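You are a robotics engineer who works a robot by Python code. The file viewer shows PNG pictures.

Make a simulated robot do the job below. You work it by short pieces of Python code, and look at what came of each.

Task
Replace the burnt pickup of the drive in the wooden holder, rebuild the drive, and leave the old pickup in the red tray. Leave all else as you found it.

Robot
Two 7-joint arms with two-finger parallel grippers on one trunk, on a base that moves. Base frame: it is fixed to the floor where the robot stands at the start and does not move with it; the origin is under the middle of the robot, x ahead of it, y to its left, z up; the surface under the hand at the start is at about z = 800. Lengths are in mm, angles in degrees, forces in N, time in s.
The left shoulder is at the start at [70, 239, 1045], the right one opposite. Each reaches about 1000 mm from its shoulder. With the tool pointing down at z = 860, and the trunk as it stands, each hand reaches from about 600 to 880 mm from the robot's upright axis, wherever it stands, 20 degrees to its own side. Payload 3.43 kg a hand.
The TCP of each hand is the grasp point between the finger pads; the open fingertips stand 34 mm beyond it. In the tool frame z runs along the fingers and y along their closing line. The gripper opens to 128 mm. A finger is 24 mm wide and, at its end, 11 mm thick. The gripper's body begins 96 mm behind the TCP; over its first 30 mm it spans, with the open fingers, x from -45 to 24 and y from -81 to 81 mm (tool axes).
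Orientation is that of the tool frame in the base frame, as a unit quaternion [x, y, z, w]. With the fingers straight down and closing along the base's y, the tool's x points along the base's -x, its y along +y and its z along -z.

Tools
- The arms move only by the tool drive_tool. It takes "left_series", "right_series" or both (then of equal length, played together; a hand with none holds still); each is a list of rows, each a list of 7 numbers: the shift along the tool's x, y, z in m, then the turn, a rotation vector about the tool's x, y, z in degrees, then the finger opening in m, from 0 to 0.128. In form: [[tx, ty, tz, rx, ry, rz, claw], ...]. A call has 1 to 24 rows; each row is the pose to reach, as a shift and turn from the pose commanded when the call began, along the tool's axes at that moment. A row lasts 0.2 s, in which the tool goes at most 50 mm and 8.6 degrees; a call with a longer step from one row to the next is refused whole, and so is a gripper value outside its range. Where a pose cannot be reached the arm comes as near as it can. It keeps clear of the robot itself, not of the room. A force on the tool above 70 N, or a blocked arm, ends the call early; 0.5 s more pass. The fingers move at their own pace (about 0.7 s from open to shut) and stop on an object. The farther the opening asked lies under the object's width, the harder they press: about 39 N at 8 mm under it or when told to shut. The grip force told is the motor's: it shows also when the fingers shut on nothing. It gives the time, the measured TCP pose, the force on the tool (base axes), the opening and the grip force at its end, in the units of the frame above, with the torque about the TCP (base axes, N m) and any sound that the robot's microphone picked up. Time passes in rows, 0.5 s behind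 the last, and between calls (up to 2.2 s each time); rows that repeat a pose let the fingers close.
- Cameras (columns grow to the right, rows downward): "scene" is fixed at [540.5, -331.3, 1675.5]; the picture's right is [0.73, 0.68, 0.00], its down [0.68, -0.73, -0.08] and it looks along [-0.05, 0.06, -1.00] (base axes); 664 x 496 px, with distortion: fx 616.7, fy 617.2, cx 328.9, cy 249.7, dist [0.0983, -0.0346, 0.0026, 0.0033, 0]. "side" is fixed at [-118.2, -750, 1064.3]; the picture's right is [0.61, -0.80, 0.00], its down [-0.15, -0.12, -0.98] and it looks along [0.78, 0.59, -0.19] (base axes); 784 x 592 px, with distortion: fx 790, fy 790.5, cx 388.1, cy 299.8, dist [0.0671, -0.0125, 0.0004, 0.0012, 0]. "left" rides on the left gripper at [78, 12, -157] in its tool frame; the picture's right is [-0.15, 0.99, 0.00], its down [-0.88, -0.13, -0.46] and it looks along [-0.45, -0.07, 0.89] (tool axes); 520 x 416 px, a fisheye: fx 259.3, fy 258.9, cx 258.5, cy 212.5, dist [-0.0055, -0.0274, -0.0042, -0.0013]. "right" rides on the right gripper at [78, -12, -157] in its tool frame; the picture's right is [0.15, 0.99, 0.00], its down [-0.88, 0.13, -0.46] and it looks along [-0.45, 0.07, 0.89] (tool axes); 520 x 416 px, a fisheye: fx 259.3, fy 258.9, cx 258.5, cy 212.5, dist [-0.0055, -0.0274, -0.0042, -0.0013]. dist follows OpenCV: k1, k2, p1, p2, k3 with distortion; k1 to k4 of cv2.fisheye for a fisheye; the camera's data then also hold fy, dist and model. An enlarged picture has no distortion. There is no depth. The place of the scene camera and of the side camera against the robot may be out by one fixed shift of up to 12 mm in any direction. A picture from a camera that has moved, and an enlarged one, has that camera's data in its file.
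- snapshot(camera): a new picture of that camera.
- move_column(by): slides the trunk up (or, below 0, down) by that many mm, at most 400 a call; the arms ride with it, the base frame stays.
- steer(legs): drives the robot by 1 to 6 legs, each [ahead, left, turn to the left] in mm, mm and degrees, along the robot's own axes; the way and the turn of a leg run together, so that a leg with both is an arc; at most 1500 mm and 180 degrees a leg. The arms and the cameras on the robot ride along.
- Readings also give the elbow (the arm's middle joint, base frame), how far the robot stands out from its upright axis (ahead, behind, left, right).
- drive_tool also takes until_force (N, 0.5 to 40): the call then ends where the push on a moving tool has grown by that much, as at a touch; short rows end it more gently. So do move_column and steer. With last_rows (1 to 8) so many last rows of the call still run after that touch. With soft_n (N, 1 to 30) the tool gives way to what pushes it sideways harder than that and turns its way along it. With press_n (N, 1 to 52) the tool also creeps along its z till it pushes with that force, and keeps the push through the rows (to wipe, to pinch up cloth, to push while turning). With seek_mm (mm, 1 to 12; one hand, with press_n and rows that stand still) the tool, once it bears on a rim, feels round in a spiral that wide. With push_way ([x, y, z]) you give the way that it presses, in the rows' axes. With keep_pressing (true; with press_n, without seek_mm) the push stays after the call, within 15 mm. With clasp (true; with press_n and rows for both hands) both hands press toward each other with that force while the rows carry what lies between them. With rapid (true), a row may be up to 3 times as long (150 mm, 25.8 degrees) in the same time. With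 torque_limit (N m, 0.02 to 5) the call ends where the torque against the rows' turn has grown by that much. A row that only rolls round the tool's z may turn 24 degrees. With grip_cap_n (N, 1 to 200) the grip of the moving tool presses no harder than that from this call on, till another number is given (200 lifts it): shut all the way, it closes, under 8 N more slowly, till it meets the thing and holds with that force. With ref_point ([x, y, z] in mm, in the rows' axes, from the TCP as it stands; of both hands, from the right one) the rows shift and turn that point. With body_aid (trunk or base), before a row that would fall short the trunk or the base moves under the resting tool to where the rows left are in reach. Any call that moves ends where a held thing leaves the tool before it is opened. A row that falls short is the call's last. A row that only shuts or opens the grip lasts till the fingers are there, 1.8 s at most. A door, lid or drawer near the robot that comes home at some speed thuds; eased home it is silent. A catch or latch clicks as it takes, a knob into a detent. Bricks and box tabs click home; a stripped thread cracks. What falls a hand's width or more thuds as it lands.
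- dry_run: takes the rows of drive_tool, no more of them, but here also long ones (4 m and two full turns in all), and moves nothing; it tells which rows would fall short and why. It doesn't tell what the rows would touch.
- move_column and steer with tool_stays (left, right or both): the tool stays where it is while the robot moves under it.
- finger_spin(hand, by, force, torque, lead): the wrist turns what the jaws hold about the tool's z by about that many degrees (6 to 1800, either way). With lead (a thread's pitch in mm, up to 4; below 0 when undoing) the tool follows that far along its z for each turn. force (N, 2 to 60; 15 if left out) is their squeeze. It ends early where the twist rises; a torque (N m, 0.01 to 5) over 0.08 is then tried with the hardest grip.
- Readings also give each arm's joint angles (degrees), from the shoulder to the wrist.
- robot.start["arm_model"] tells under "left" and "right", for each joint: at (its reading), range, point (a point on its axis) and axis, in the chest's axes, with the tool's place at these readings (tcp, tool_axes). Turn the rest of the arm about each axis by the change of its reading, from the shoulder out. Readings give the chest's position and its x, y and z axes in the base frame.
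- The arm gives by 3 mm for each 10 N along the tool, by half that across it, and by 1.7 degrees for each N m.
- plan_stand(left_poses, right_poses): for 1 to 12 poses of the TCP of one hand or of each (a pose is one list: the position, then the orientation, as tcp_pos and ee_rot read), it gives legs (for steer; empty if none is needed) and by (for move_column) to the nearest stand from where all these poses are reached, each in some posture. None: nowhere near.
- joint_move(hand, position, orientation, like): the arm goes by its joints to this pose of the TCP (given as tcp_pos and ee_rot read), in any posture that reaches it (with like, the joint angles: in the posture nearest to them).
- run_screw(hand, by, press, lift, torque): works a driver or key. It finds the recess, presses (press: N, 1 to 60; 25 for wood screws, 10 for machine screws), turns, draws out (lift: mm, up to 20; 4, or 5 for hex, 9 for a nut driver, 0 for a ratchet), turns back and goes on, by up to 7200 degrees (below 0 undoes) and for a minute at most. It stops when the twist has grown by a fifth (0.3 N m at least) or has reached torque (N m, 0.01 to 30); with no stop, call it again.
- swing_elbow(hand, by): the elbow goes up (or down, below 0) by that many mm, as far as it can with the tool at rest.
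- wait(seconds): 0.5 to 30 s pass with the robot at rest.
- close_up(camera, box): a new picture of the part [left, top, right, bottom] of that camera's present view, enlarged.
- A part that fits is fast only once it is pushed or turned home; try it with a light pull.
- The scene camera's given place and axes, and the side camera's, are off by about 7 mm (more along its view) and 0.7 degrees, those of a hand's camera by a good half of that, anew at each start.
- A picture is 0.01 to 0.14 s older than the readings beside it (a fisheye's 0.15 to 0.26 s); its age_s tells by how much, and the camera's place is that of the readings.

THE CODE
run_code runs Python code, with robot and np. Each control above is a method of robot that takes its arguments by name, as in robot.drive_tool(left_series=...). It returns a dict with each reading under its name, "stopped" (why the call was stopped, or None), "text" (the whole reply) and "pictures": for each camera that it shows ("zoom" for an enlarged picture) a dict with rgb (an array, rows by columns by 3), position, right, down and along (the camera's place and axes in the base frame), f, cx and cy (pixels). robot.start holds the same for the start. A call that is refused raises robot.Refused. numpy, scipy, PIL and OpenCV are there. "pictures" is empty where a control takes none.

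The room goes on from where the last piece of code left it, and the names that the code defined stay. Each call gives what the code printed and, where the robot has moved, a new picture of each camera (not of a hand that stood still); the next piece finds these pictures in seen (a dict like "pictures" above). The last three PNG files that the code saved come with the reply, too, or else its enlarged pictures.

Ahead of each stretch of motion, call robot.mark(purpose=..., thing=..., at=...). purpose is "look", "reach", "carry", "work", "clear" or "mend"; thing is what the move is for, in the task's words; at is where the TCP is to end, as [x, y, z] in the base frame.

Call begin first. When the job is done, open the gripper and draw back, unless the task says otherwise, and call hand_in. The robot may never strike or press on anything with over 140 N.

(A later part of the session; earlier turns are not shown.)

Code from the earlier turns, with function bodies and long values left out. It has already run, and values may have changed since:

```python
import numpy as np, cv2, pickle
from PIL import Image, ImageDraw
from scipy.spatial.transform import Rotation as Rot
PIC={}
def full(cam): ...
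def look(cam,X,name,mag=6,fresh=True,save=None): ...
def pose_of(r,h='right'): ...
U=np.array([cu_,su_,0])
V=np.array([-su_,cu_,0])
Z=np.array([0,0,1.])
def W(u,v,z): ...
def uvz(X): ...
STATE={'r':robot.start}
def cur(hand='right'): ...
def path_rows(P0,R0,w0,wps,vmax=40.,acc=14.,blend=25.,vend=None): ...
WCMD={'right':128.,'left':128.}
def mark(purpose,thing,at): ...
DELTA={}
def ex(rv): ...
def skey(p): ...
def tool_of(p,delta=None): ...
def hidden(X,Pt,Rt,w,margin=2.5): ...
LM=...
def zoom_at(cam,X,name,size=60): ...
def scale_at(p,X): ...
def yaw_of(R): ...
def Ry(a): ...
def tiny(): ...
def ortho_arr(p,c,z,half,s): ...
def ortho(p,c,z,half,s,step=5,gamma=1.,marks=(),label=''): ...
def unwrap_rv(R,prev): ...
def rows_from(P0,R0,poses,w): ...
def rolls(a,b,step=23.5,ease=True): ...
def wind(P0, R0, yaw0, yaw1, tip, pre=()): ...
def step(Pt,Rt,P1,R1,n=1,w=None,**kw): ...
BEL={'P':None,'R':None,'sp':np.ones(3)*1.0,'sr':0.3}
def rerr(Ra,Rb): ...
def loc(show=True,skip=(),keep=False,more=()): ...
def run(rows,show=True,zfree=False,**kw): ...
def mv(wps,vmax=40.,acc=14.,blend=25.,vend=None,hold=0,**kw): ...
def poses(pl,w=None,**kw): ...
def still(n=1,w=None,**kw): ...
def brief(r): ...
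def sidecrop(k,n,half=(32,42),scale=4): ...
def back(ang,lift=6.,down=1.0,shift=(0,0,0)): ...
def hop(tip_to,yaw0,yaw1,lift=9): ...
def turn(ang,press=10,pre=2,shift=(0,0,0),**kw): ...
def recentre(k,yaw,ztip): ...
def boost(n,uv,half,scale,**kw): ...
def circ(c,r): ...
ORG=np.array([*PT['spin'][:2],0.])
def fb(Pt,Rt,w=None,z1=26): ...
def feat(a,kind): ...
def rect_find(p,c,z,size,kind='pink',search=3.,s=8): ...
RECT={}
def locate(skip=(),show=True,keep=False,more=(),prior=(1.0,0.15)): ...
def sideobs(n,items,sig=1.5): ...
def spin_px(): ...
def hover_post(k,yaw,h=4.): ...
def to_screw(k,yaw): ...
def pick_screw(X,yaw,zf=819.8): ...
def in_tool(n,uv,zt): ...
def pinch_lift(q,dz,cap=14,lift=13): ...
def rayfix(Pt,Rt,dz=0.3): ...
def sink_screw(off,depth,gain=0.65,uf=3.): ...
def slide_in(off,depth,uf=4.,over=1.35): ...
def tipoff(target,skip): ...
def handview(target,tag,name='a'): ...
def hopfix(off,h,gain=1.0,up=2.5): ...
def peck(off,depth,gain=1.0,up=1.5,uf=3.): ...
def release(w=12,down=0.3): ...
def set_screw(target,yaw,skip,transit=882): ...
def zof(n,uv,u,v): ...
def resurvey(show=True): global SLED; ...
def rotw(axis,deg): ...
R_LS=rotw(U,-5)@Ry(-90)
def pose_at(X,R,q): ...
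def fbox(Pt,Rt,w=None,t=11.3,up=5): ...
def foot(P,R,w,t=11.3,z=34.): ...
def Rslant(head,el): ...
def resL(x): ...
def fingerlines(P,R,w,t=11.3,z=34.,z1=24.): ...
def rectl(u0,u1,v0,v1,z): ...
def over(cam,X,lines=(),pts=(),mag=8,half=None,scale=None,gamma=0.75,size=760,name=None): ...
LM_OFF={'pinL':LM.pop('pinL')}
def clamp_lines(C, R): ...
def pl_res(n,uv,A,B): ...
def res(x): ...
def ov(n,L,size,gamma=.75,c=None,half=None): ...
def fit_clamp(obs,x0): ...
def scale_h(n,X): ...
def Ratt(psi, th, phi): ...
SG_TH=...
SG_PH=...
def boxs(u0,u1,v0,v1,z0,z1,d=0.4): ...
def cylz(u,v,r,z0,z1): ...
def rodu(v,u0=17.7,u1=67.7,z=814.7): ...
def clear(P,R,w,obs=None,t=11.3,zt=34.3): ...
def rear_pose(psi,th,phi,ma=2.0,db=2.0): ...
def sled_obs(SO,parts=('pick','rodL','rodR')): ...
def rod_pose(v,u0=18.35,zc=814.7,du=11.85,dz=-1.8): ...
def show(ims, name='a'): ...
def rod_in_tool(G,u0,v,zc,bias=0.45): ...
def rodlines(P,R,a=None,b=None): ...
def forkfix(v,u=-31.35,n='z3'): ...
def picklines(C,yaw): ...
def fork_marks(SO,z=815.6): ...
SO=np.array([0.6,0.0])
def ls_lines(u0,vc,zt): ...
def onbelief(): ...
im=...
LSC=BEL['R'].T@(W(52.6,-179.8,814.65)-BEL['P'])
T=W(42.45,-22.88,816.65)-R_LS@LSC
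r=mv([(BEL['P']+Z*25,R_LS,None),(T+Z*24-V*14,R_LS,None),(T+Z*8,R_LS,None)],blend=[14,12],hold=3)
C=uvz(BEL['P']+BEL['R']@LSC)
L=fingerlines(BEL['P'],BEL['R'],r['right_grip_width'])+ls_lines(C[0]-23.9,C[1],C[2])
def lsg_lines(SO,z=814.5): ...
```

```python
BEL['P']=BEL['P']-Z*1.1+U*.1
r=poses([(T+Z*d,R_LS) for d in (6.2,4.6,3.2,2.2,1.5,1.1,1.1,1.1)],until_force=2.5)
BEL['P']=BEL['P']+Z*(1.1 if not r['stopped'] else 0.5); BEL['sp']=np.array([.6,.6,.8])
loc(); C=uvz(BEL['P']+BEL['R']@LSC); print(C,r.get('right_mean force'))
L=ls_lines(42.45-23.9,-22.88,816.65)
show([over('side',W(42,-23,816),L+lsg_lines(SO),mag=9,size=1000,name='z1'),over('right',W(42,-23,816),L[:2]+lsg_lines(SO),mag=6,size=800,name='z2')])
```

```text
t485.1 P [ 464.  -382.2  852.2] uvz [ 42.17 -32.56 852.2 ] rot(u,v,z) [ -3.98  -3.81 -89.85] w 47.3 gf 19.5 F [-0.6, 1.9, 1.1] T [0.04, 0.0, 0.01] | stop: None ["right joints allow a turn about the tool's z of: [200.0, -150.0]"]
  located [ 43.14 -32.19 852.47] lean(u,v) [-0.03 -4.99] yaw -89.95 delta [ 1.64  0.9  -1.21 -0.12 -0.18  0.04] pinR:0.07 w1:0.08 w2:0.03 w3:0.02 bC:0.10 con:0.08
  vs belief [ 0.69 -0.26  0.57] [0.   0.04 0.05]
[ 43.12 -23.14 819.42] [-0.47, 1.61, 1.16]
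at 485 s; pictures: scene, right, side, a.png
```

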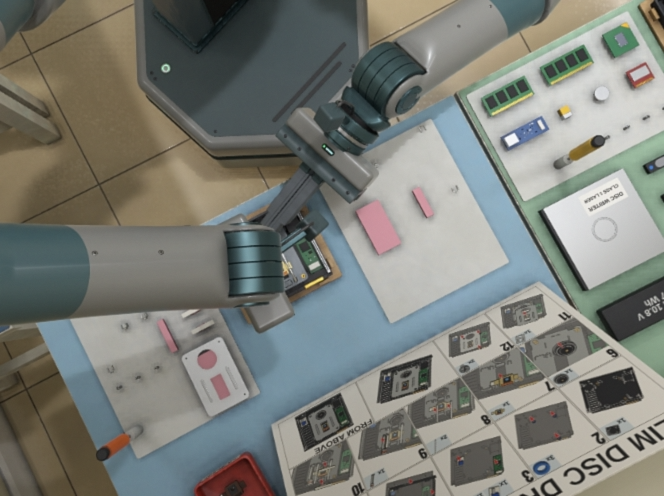

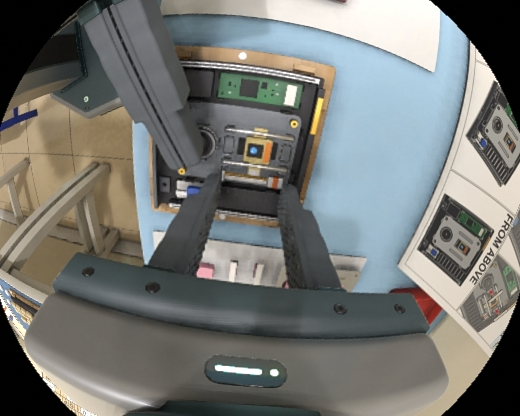

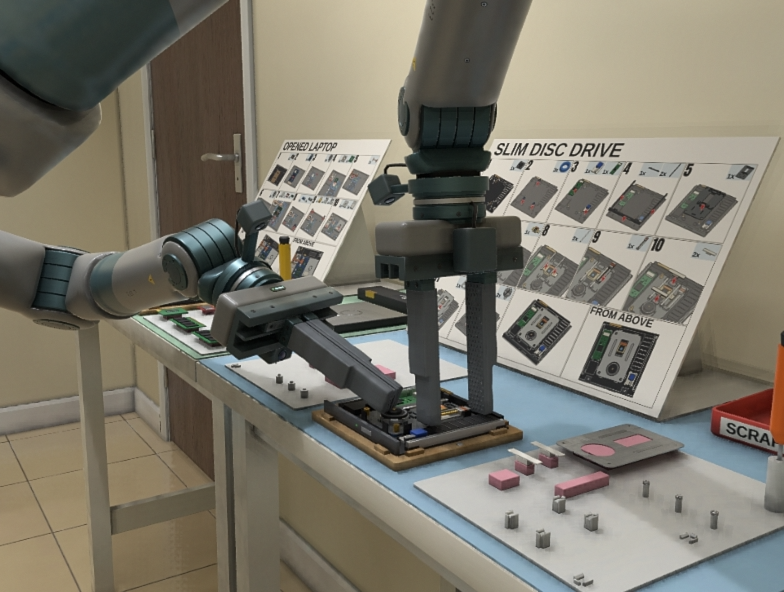

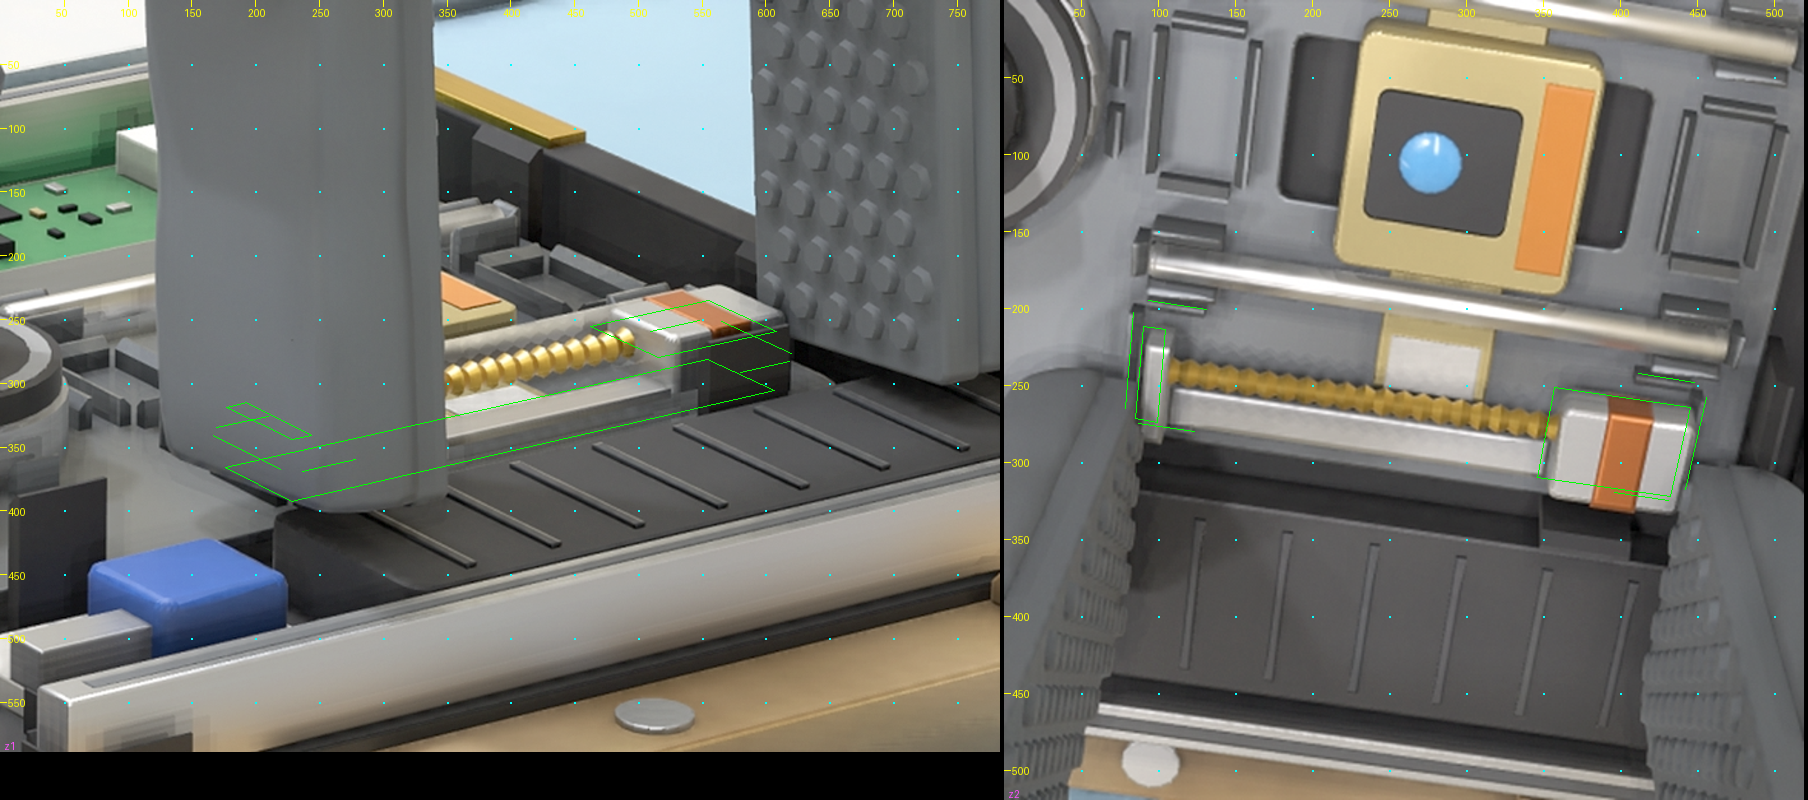

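```python
import inspect
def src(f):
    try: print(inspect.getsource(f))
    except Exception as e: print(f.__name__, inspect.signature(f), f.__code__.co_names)
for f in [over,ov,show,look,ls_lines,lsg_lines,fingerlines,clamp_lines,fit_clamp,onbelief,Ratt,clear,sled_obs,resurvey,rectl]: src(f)
print(uvz(BEL['P']),yaw_of(BEL['R']),uvz(cur()[0]),LSC,uvz(T),WCMD)
print(STATE['r']['text'])
```

```text
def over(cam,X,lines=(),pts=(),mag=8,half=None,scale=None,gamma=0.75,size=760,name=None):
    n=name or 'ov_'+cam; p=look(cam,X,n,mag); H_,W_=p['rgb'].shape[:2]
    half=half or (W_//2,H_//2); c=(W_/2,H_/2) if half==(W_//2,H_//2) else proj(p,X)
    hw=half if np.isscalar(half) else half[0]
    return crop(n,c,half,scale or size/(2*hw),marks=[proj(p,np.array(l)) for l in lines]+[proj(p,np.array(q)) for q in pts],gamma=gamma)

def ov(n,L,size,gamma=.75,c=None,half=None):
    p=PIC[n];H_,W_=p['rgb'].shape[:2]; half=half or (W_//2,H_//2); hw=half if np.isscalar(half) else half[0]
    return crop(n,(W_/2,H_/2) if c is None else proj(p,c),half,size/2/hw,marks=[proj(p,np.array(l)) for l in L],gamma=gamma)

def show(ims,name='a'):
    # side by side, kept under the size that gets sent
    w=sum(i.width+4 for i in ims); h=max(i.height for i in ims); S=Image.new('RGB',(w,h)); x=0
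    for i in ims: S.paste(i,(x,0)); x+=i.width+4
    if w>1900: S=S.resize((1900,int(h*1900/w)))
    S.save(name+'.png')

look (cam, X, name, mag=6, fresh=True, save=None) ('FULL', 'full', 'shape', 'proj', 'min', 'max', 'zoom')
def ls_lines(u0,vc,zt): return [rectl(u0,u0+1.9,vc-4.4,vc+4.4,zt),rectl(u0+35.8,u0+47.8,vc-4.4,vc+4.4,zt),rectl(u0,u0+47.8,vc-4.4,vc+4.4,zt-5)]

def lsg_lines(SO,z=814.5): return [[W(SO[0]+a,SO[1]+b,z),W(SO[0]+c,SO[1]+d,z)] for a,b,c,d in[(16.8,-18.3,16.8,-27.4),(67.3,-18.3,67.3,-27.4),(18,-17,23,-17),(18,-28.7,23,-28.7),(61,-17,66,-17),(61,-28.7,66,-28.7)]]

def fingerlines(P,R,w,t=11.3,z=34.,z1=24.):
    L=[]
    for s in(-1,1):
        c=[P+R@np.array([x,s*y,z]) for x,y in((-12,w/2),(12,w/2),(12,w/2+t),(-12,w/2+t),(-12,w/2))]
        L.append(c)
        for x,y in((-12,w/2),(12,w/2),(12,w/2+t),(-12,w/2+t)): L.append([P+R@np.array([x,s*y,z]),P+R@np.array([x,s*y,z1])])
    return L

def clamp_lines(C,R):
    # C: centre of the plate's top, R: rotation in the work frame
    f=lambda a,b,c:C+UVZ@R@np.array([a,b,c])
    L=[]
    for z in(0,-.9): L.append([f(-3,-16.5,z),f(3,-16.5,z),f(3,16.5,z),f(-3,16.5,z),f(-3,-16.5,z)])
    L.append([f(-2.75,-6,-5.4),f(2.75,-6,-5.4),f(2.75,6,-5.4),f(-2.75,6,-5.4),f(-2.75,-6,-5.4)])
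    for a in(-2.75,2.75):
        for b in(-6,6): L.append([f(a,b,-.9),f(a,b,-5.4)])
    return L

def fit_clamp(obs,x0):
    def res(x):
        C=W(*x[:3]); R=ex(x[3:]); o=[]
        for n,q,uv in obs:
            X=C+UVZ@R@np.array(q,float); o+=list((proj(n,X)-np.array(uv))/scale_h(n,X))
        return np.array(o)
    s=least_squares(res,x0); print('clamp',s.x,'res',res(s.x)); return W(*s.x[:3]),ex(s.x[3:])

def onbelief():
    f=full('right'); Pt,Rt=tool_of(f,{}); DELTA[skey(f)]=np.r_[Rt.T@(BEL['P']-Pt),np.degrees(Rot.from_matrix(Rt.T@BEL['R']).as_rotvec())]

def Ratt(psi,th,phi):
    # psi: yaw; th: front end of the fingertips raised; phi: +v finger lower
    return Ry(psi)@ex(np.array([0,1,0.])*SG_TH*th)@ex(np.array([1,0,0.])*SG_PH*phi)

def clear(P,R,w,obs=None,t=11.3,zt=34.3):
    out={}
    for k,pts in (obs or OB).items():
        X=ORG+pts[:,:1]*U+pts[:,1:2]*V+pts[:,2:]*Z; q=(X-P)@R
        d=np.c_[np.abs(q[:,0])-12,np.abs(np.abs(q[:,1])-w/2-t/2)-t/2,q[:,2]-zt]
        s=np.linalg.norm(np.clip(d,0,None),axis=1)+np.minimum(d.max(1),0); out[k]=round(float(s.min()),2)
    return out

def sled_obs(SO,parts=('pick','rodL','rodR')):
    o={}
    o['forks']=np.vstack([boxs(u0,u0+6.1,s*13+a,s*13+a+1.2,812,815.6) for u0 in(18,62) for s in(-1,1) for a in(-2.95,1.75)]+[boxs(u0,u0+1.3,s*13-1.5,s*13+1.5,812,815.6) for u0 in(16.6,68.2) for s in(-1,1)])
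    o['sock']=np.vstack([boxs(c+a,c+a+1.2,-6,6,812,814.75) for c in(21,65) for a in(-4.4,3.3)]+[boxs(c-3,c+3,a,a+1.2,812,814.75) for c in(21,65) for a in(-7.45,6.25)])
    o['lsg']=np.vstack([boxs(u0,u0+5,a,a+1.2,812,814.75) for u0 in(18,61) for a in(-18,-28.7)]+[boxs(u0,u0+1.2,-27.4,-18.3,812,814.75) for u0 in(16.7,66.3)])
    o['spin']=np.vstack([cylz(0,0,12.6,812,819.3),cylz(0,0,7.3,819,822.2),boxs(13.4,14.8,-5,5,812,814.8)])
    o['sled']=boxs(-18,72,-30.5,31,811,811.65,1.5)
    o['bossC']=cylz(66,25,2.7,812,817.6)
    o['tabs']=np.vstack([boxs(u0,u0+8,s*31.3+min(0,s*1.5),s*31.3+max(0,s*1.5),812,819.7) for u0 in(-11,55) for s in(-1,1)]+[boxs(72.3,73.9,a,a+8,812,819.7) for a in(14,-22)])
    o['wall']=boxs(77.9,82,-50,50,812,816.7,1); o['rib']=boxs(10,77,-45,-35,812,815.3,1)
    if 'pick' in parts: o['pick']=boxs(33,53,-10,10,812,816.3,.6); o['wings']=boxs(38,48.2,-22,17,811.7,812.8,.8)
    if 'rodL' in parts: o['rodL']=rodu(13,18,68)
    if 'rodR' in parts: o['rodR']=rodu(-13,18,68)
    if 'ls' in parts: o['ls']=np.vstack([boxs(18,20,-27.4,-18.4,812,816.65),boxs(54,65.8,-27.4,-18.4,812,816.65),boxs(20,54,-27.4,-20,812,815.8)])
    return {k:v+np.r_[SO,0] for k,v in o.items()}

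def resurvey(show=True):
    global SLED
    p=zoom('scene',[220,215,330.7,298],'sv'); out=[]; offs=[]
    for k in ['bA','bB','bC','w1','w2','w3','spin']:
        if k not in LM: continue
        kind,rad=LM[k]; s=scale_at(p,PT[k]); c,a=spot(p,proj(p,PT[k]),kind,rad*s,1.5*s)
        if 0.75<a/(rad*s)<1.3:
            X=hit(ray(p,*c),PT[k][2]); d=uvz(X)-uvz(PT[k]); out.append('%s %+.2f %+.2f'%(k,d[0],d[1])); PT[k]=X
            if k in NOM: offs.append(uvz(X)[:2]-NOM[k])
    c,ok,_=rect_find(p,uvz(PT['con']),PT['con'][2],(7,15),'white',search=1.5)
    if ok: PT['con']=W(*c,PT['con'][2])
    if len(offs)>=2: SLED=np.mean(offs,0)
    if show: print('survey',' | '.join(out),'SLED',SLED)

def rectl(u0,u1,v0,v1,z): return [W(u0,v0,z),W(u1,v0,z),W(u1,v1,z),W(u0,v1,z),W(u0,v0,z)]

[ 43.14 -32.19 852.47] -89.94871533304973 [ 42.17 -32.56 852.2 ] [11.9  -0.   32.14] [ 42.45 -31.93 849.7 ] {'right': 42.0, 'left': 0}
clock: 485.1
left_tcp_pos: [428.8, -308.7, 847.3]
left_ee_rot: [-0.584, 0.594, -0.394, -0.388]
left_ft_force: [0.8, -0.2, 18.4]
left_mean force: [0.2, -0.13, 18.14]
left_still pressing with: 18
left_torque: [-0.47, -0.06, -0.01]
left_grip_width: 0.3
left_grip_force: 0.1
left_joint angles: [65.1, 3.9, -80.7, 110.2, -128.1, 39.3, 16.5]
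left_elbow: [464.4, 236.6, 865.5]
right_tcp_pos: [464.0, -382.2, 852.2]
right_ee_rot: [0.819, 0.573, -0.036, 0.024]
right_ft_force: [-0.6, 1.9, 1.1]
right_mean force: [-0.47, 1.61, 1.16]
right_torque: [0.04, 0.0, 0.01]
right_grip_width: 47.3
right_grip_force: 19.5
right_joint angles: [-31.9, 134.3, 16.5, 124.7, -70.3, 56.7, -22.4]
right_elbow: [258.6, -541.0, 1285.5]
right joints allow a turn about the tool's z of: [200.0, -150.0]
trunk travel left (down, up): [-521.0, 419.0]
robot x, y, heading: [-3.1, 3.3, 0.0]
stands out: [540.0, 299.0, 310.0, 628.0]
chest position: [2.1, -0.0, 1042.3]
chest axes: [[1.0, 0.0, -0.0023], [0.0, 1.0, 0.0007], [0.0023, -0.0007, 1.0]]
at 485 s; pictures: none, as the robot has not moved
```

```python
C=BEL['P']+BEL['R']@LSC; print(uvz(C), SO)
c=uvz(C)
L=ls_lines(c[0]-23.9,c[1],c[2]-1.1)+lsg_lines(SO)
ims=[over('side',W(43,-22,815),L,mag=8,size=900),over('right',W(43,-22,815),L,mag=5,size=900)]
show(ims,'a')
f=full('scene'); Image.fromarray(f['rgb']).resize((996,744)).save('b.png')
```

```text
[ 43.12 -23.14 819.42] [0.6 0. ]
at 485 s; pictures: a.png, b.png
```

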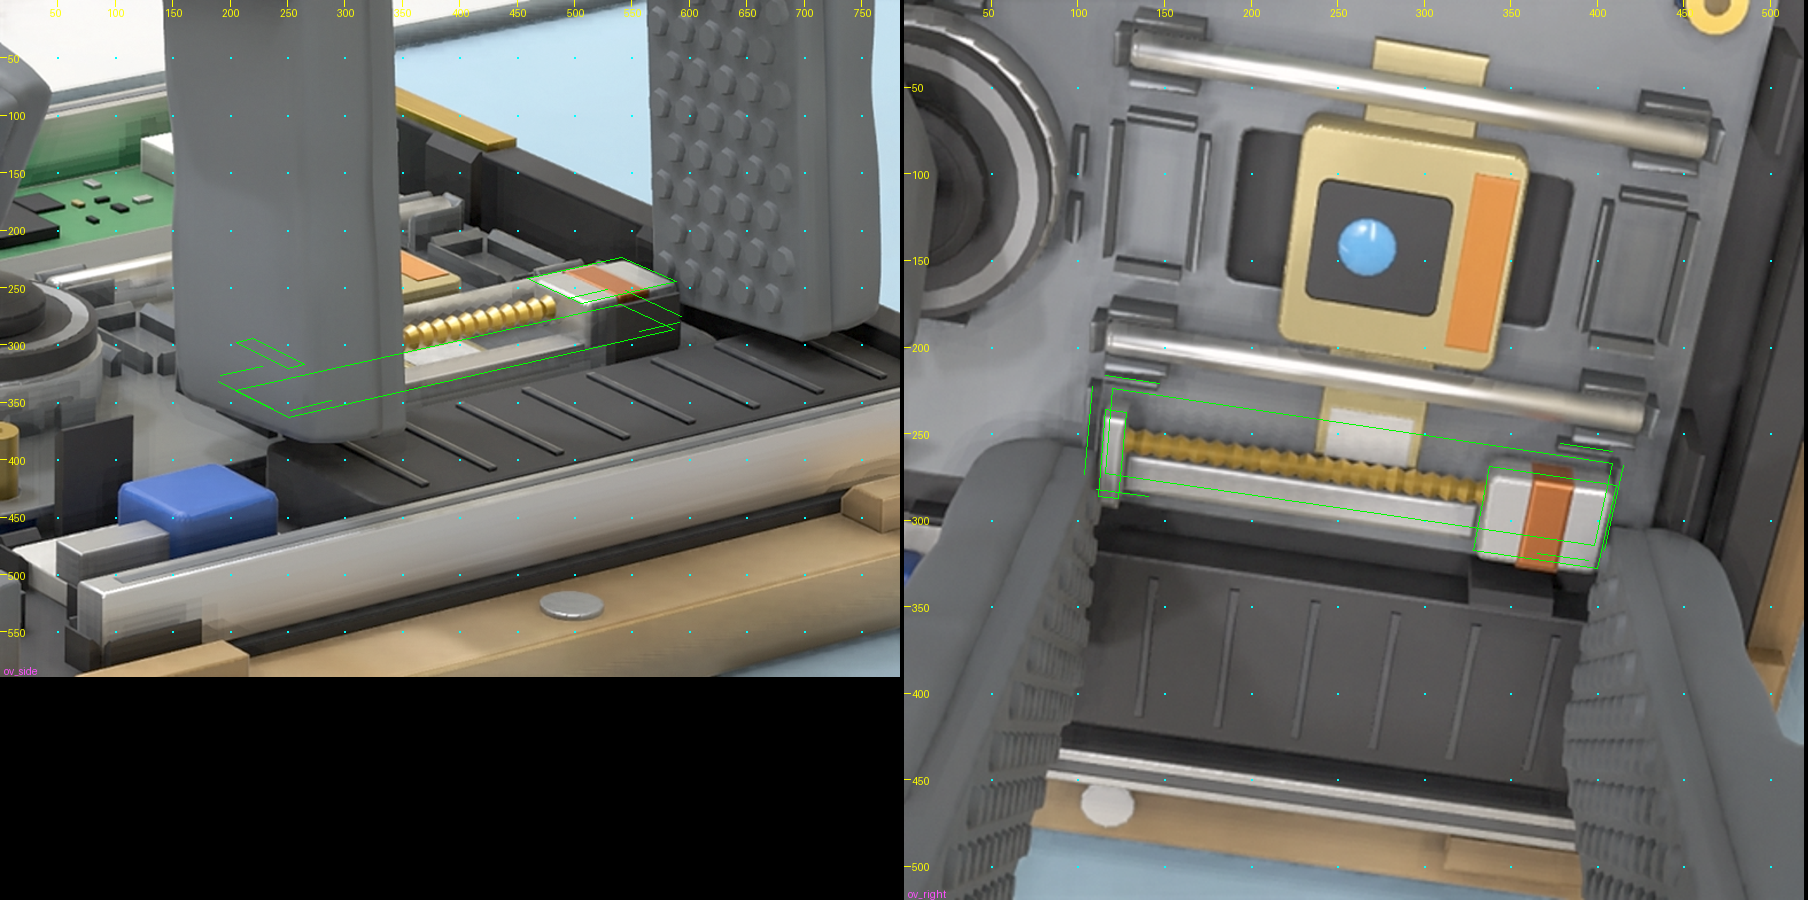

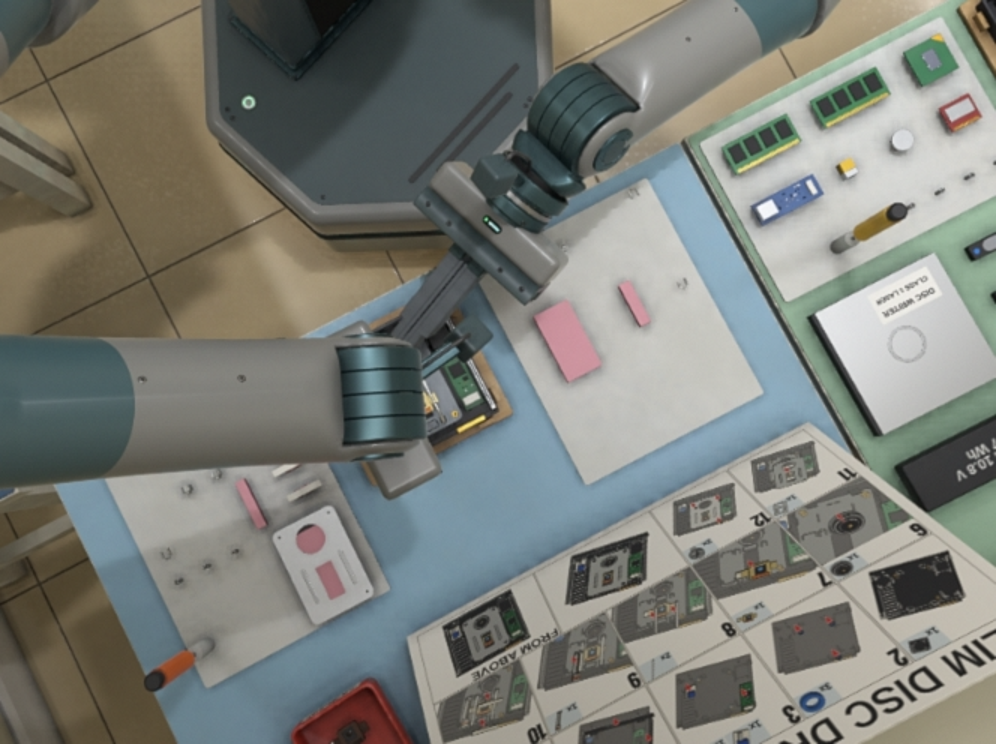

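```python
R=BEL['R']
mark('work','lead screw',T)
pl=[(W(42.65,-31.95,852.2),R),(W(42.5,-31.85,851.6),R)]+[(W(42.5,-31.85,z),R) for z in (851.0,850.4,849.8,849.2,848.6,848.0)]
pl+=[pl[-1]]*2
r=poses(pl,until_force=9)
print(r['text'])
loc()
C=BEL['P']+BEL['R']@LSC; c=uvz(C); print(c)
L=ls_lines(42.45-23.9,-22.9,816.65)
ims=[over('side',W(43,-22,815),L,mag=8,size=900),over('right',W(43,-22,815),L,mag=5,size=900)]
show(ims,'a')
```

```text
t487.3 P [ 464.2 -382.5  850.7] uvz [ 42.46 -32.78 850.7 ] rot(u,v,z) [ -3.98  -3.81 -89.85] w 47.3 gf 19.1 F [-4.1, 1.1, 6.4] T [0.09, 0.04, 0.01] | stop: None ["right joints allow a turn about the tool's z of: [200.0, -150.0]", 'heard: snap']
clock: 487.3
left_tcp_pos: [428.7, -308.6, 847.3]
left_ee_rot: [-0.584, 0.595, -0.393, -0.389]
left_ft_force: [0.1, -0.5, 18.5]
left_mean force: [0.0, -0.09, 18.48]
left_still pressing with: 18
left_torque: [-0.47, -0.06, -0.01]
left_grip_width: 0.4
left_grip_force: 0.3
left_joint angles: [65.1, 3.9, -80.7, 110.1, -128.1, 39.3, 16.5]
left_elbow: [461.5, 237.8, 863.8]
right_tcp_pos: [464.2, -382.5, 850.7]
right_ee_rot: [0.819, 0.573, -0.036, 0.024]
right_ft_force: [-4.1, 1.1, 6.4]
right_mean force: [-2.63, 0.94, 6.48]
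right_torque: [0.09, 0.04, 0.01]
right_grip_width: 47.3
right_grip_force: 19.1
right_joint angles: [-32.2, 134.4, 16.5, 124.8, -70.5, 56.4, -22.2]
right_elbow: [260.6, -537.9, 1284.1]
right joints allow a turn about the tool's z of: [200.0, -150.0]
trunk travel left (down, up): [-521.0, 419.0]
robot x, y, heading: [-3.1, 3.3, 0.0]
stands out: [540.0, 299.0, 310.0, 627.0]
chest position: [2.2, -0.5, 1042.3]
chest axes: [[1.0, 0.0, -0.0017], [0.0, 1.0, 0.0004], [0.0017, -0.0004, 1.0]]
heard: snap
  located [ 42.57 -31.72 850.18] lean(u,v) [-0.07 -5.  ] yaw -89.92 delta [ 0.41  1.11 -1.07 -0.1  -0.22  0.04] pinR:0.21 w1:0.09 w2:0.09 w3:0.08 bC:0.08 con:0.18
  vs belief [0.07 0.13 2.18] [-0.01  0.04  0.03]
[ 42.51 -22.67 817.13]
at 487 s; pictures: scene, side, a.png
```

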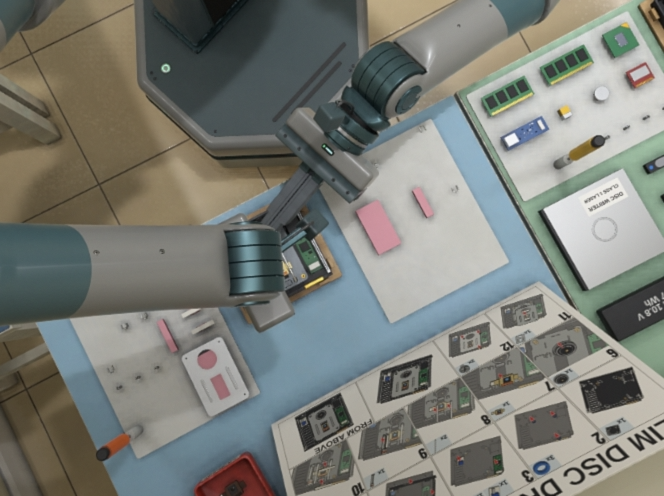

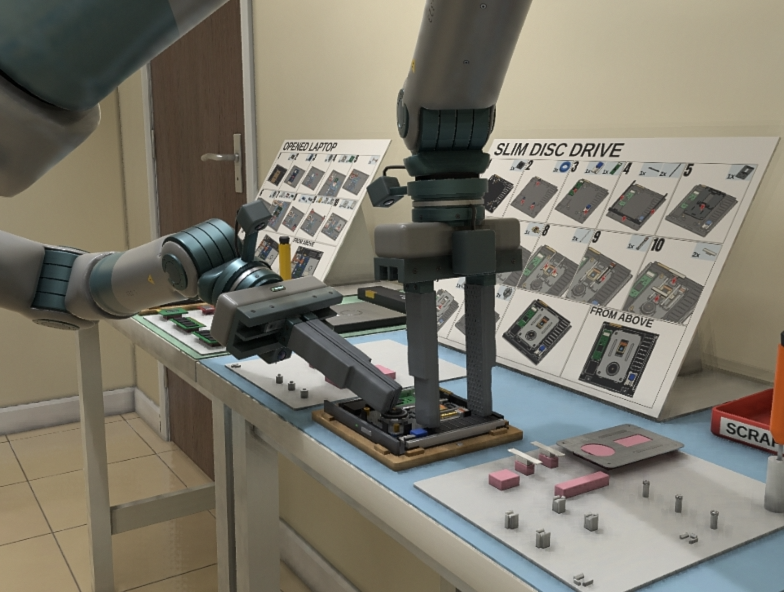

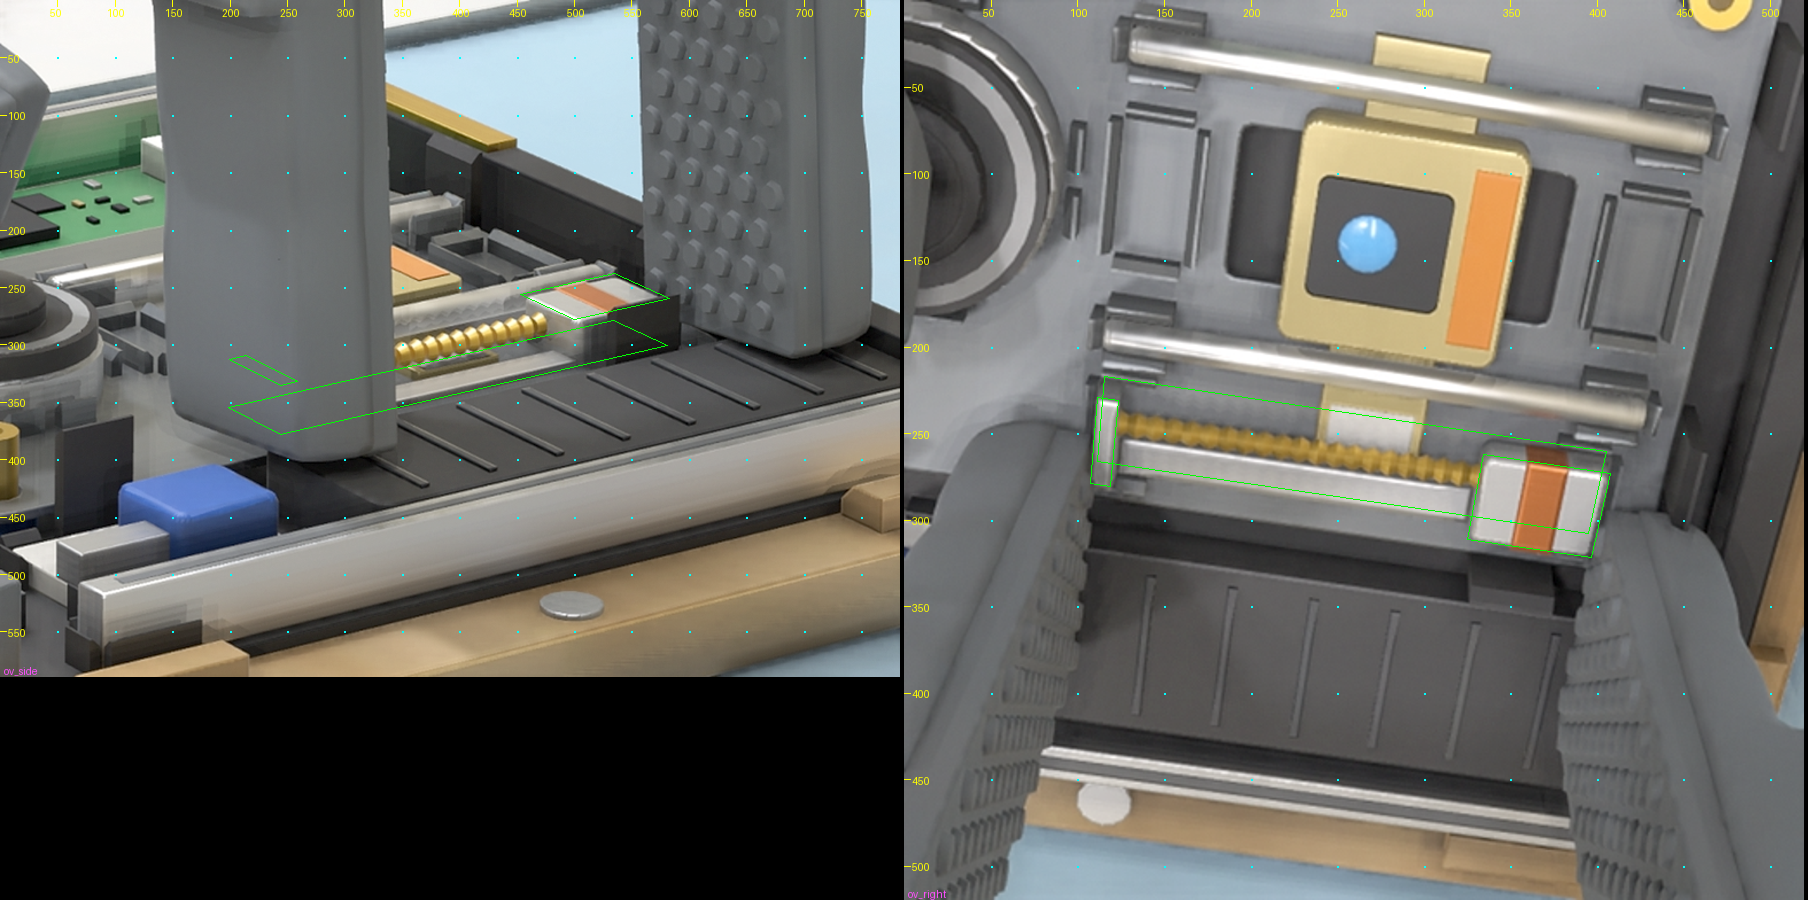

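```python
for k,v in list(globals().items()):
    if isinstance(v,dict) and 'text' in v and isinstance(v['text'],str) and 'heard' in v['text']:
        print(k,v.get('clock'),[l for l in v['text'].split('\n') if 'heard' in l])
print([k for k in PIC if PIC[k]['cam']=='side'][-60:])
L=ls_lines(42.45-23.9,-22.9,816.65)
ims=[over('side',W(58,-22,815),L[:2],mag=18,size=900),over('side',W(58,-22,815),[],mag=18,size=900)]
show(ims,'a')
```

```text
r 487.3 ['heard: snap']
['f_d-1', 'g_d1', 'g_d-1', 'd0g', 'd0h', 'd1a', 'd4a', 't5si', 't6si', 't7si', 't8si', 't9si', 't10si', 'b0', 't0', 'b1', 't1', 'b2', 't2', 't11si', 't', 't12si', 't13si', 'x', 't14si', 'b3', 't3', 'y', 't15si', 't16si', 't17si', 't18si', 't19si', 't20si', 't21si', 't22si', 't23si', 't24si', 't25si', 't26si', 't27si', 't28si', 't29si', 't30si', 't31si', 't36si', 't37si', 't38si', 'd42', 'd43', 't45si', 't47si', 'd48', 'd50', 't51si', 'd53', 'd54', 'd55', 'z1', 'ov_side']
at 487 s; pictures: a.png
```

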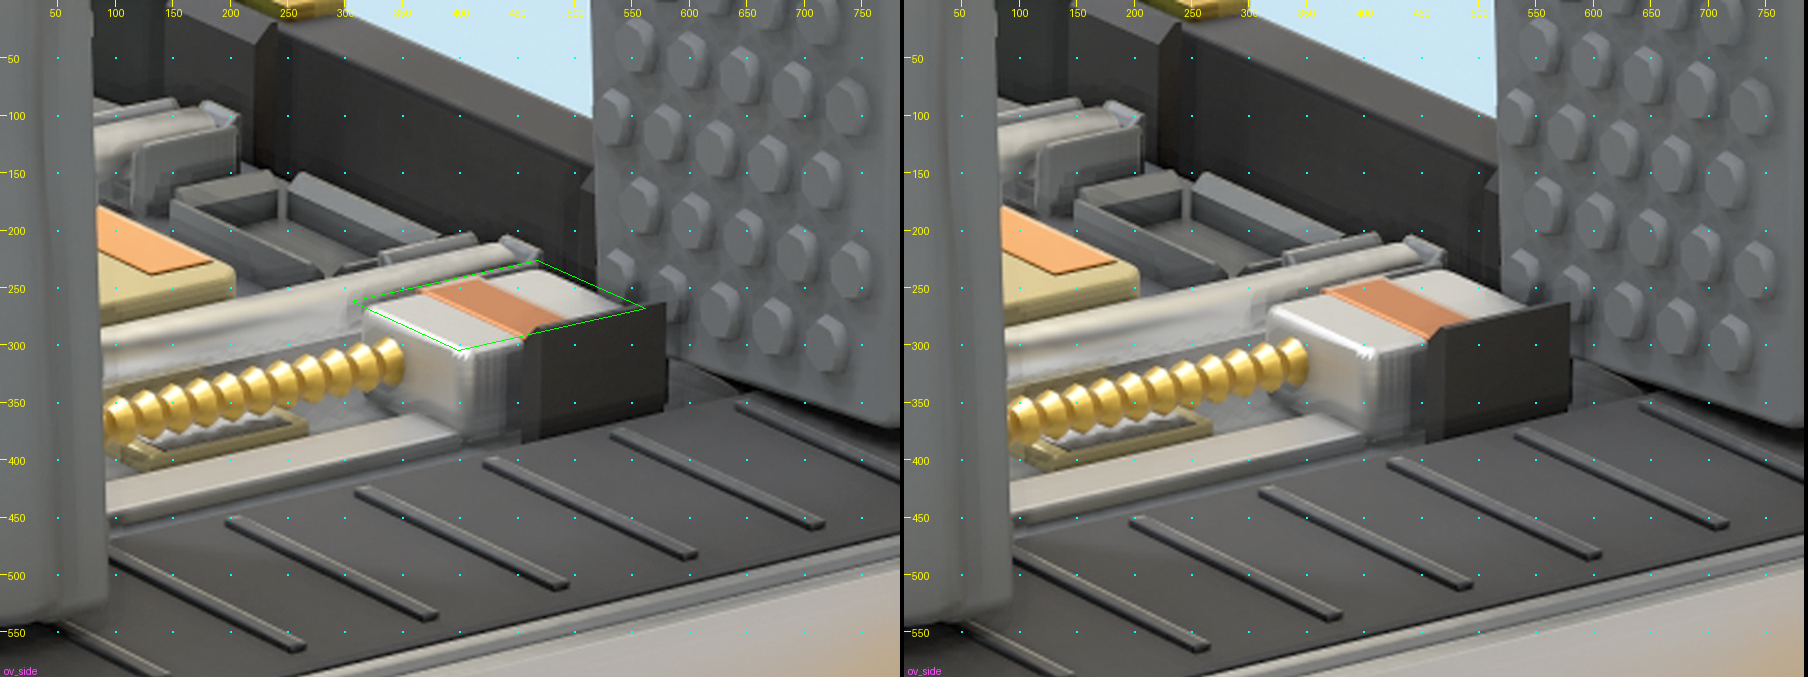

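```python
p=look('scene',W(51,-131,815),'cs',8)
CF=np.array([38.05,-131.6,815.05]); CR=np.array([63.7,-129.9,815.05])
im1=ortho(p,(51,-131),815.05,(25,25),16,step=5,marks=[[(c[0]+a,c[1]+b) for a,b in[(-3,-16.5),(3,-16.5),(3,16.5),(-3,16.5),(-3,-16.5)]] for c in (CF,CR)])
im2=over('side',W(51,-131,813),clamp_lines(W(*CF),np.eye(3))+clamp_lines(W(*CR),np.eye(3)),mag=12,size=1000)
show([im1,im2],'a')
print(pose_of(robot.start,'left'), robot.start['left_joint angles'] if 'left_joint angles' in robot.start else [k for k in robot.start])
print(cur('left')); print(U,V,ORG, SG_TH,SG_PH)
print(LM,LM_OFF,RECT)
```

```text
(array([514.6, -95. , 997. ]), array([[-1.,  0., -0.],
       [-0.,  1.,  0.],
       [ 0.,  0., -1.]])) [102.5, 3.4, -75.7, 91.8, -76.8, 104.2, -88.5]
(array([ 428.7, -308.6,  847.3]), array([[-0.02, -1.  , -0.  ],
       [-0.39,  0.01, -0.92],
       [ 0.92, -0.01, -0.39]]))
[ 0.94 -0.34  0.  ] [0.34 0.94 0.  ] [ 435.61 -337.11    0.  ] 1 1
{'pinR': ('white', 2.7), 'w1': ('white', 0.75), 'w2': ('white', 0.75), 'w3': ('white', 0.75), 'bC': ('dark', 1.0)} {'pinL': ('white', 2.7)} {'f5': ((70, 36), 'pink'), 'con': ((7, 15), 'white')}
at 487 s; pictures: a.png
```

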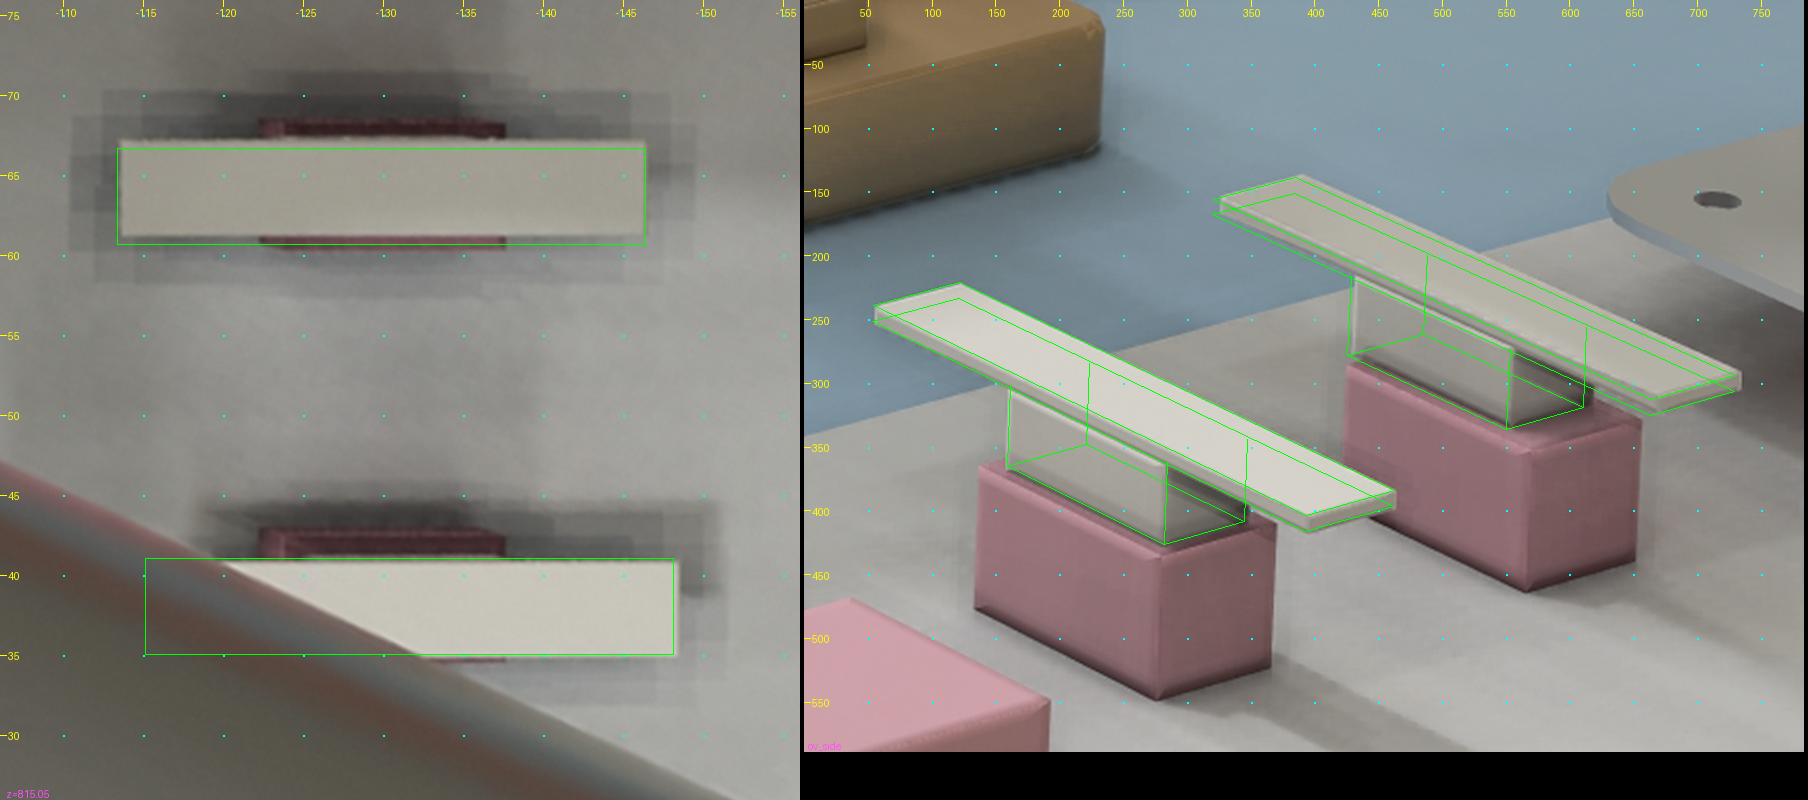

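```python
CF=np.array([37.9,-131.9,815.05]); CR=np.array([64.25,-129.95,815.05])
Pl,Rl=cur('left'); Ps,Rs=pose_of(robot.start,'left')
rowsL=path_rows(Pl,Rl,0,[(Pl+np.array([0,14,36.]),Rl,0),(Ps,Rs,0)],vmax=46,acc=14,blend=30)
print(len(rowsL)); print(robot.dry_run(left_series=rowsL)['text'])
# right: commanded pose is ~2 mm under the located one
P0=BEL['P']-2.0*Z; R0=BEL['R']; c=uvz(BEL['P'])
P1=W(c[0]-0.4,c[1],c[2]+0.2)
pre=W(CR[0],CR[1],854.0)
rel=rows_from(P0,R0,[(BEL['P'],R0)],42)+rows_from(P0,R0,[(P1,R0)]*2,50.5)
tail=path_rows(P1,R0,50.5,[(W(c[0]-0.4,c[1],c[2]+9),R0,50.5),(W(47,-55,872),None,44),(W(CR[0],CR[1]+8,870),Ry(-90),16),(pre,Ry(-90),15)],vmax=26,acc=7,blend=14)
def rebase(rows,Pa,Ra,Pb,Rb):
    # rows given from pose a, wanted from pose b
    out=[];prev=np.zeros(3)
    for a in np.array(rows):
        p=Pa+Ra@a[:3]*1000; R=Ra@ex(a[3:6]); prev=unwrap_rv(Rb.T@R,prev)
        out.append([float(x) for x in np.r_[Rb.T@(p-Pb)/1000,prev,a[6]]])
    return out
rowsR=rel+rebase(tail,P1,R0,P0,R0)
print(len(rowsR))
for a in np.array(rowsR): print(uvz(P0+R0@a[:3]*1000),a[3:6],a[6]*1000)
```

```text
17
every row is in reach
12
[ 42.57 -31.72 850.18] [0. 0. 0.] 42.0
[ 42.17 -31.72 850.38] [0. 0. 0.] 50.5
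[ 42.17 -31.72 850.38] [0. 0. 0.] 50.5
[ 42.21 -31.92 853.88] [0. 0. 0.] 50.44365808102952
[ 43.28 -37.09 861.39] [0. 0. 0.] 48.99994514371826
[ 46.04 -50.1  868.67] [-0.    0.08  0.  ] 45.21516134537586
[ 50.93 -70.26 871.54] [-0.02  1.14  0.02] 37.6184733357711
[ 56.36 -91.31 870.92] [-0.04  2.72  0.05] 28.813178966725026
[  61.45 -111.15  870.17] [-0.06  4.19  0.07] 20.539815417698335
[  63.93 -123.78  863.88] [-0.07  4.91  0.09] 16.135466485139897
[  64.25 -128.64  856.62] [-0.07  5.01  0.09] 15.163679772597375
[  64.25 -129.95  854.  ] [-0.07  5.01  0.09] 15.0
at 487 s; pictures: scene, side
```

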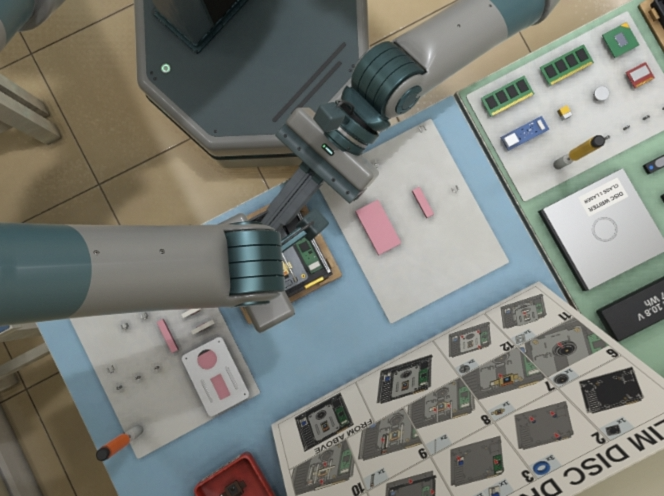

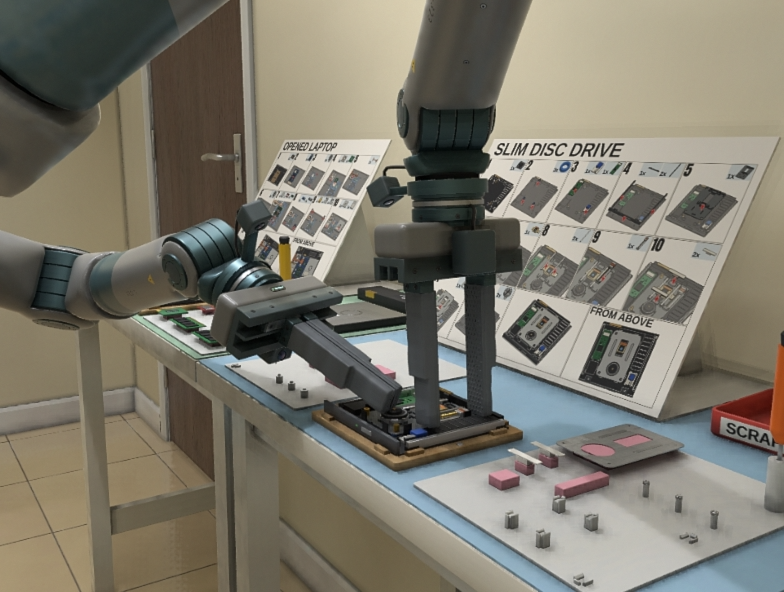

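```python
rel=rows_from(P0,R0,[(BEL['P'],R0)],42)+rows_from(P0,R0,[(P1,R0)]*3,50.5)
tail=path_rows(P1,R0,50.5,[(W(c[0]-0.4,c[1],c[2]+14),R0,50.5),(W(47,-55,874),None,50.5),(W(CR[0],CR[1]+8,872),Ry(-90),16),(pre,Ry(-90),15)],vmax=15,acc=5,blend=14)
rowsR=rel+rebase(tail,P1,R0,P0,R0)
rl=[[0,0,0,0,0,0,0]]*4+rowsL
print(len(rowsR),len(rl))
n=max(len(rowsR)+2,len(rl)); rowsR+=[rowsR[-1]]*(n-len(rowsR)); rl+=[rl[-1]]*(n-len(rl)); print(n)
assert n<=24
BEL['P']=P0; BEL['sp']=np.array([.3,.3,1.0])
mark('reach','rear clamp',W(CR[0],CR[1],847))
r=run(rowsR,left_series=rl)
print(cur('left'),r['left_joint angles'],r['left_ft_force'])
LM.update(LM_OFF); 
loc(show=2)
L=fingerlines(BEL['P'],BEL['R'],r['right_grip_width'])+clamp_lines(W(*CR),np.eye(3))
ims=[over('side',W(64,-130,817),L,mag=12,size=900),over('right',W(*CR),L,mag=6,size=800)]
show(ims,'a')
show([over('side',W(43,-10,815),ls_lines(42.45-23.9,-22.9,816.65)[:2],mag=8,size=1000),over('scene',W(30,0,815),[],mag=5,size=880)],'b')
```

```text
16 21
21
t492.0 P [ 452.2 -482.1  853.6] uvz [  65.47 -130.42  853.6 ] rot(u,v,z) [  0.02  -0.13 -90.07] w 16.1 gf 0.1 F [-0.7, -0.2, 0.6] T [0.01, -0.02, -0.03] | stop: None ["left joints allow a turn about the tool's z of: [80.0, -300.0]", "right joints allow a turn about the tool's z of: [230.0, -130.0]", 'heard: pop']
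(array([ 515.4, -100.7,  992.5]), array([[-1.  , -0.  , -0.01],
       [-0.  ,  1.  ,  0.03],
       [ 0.01,  0.03, -1.  ]])) [107.5, 2.8, -82.6, 89.8, -72.3, 99.5, -90.3] [-0.4, -0.6, -0.2]
  located [  65.25 -129.98  853.09] lean(u,v) [ 0.03 -0.  ] yaw -90.05 delta [ 1.45  1.26 -0.91 -0.07 -0.08 -0.04] pinR:0.03
  vs belief [ 1.   -0.03 -0.91] [-0.   -0.03 -0.05]
at 492 s; pictures: scene, right, left, side, a.png, b.png
```

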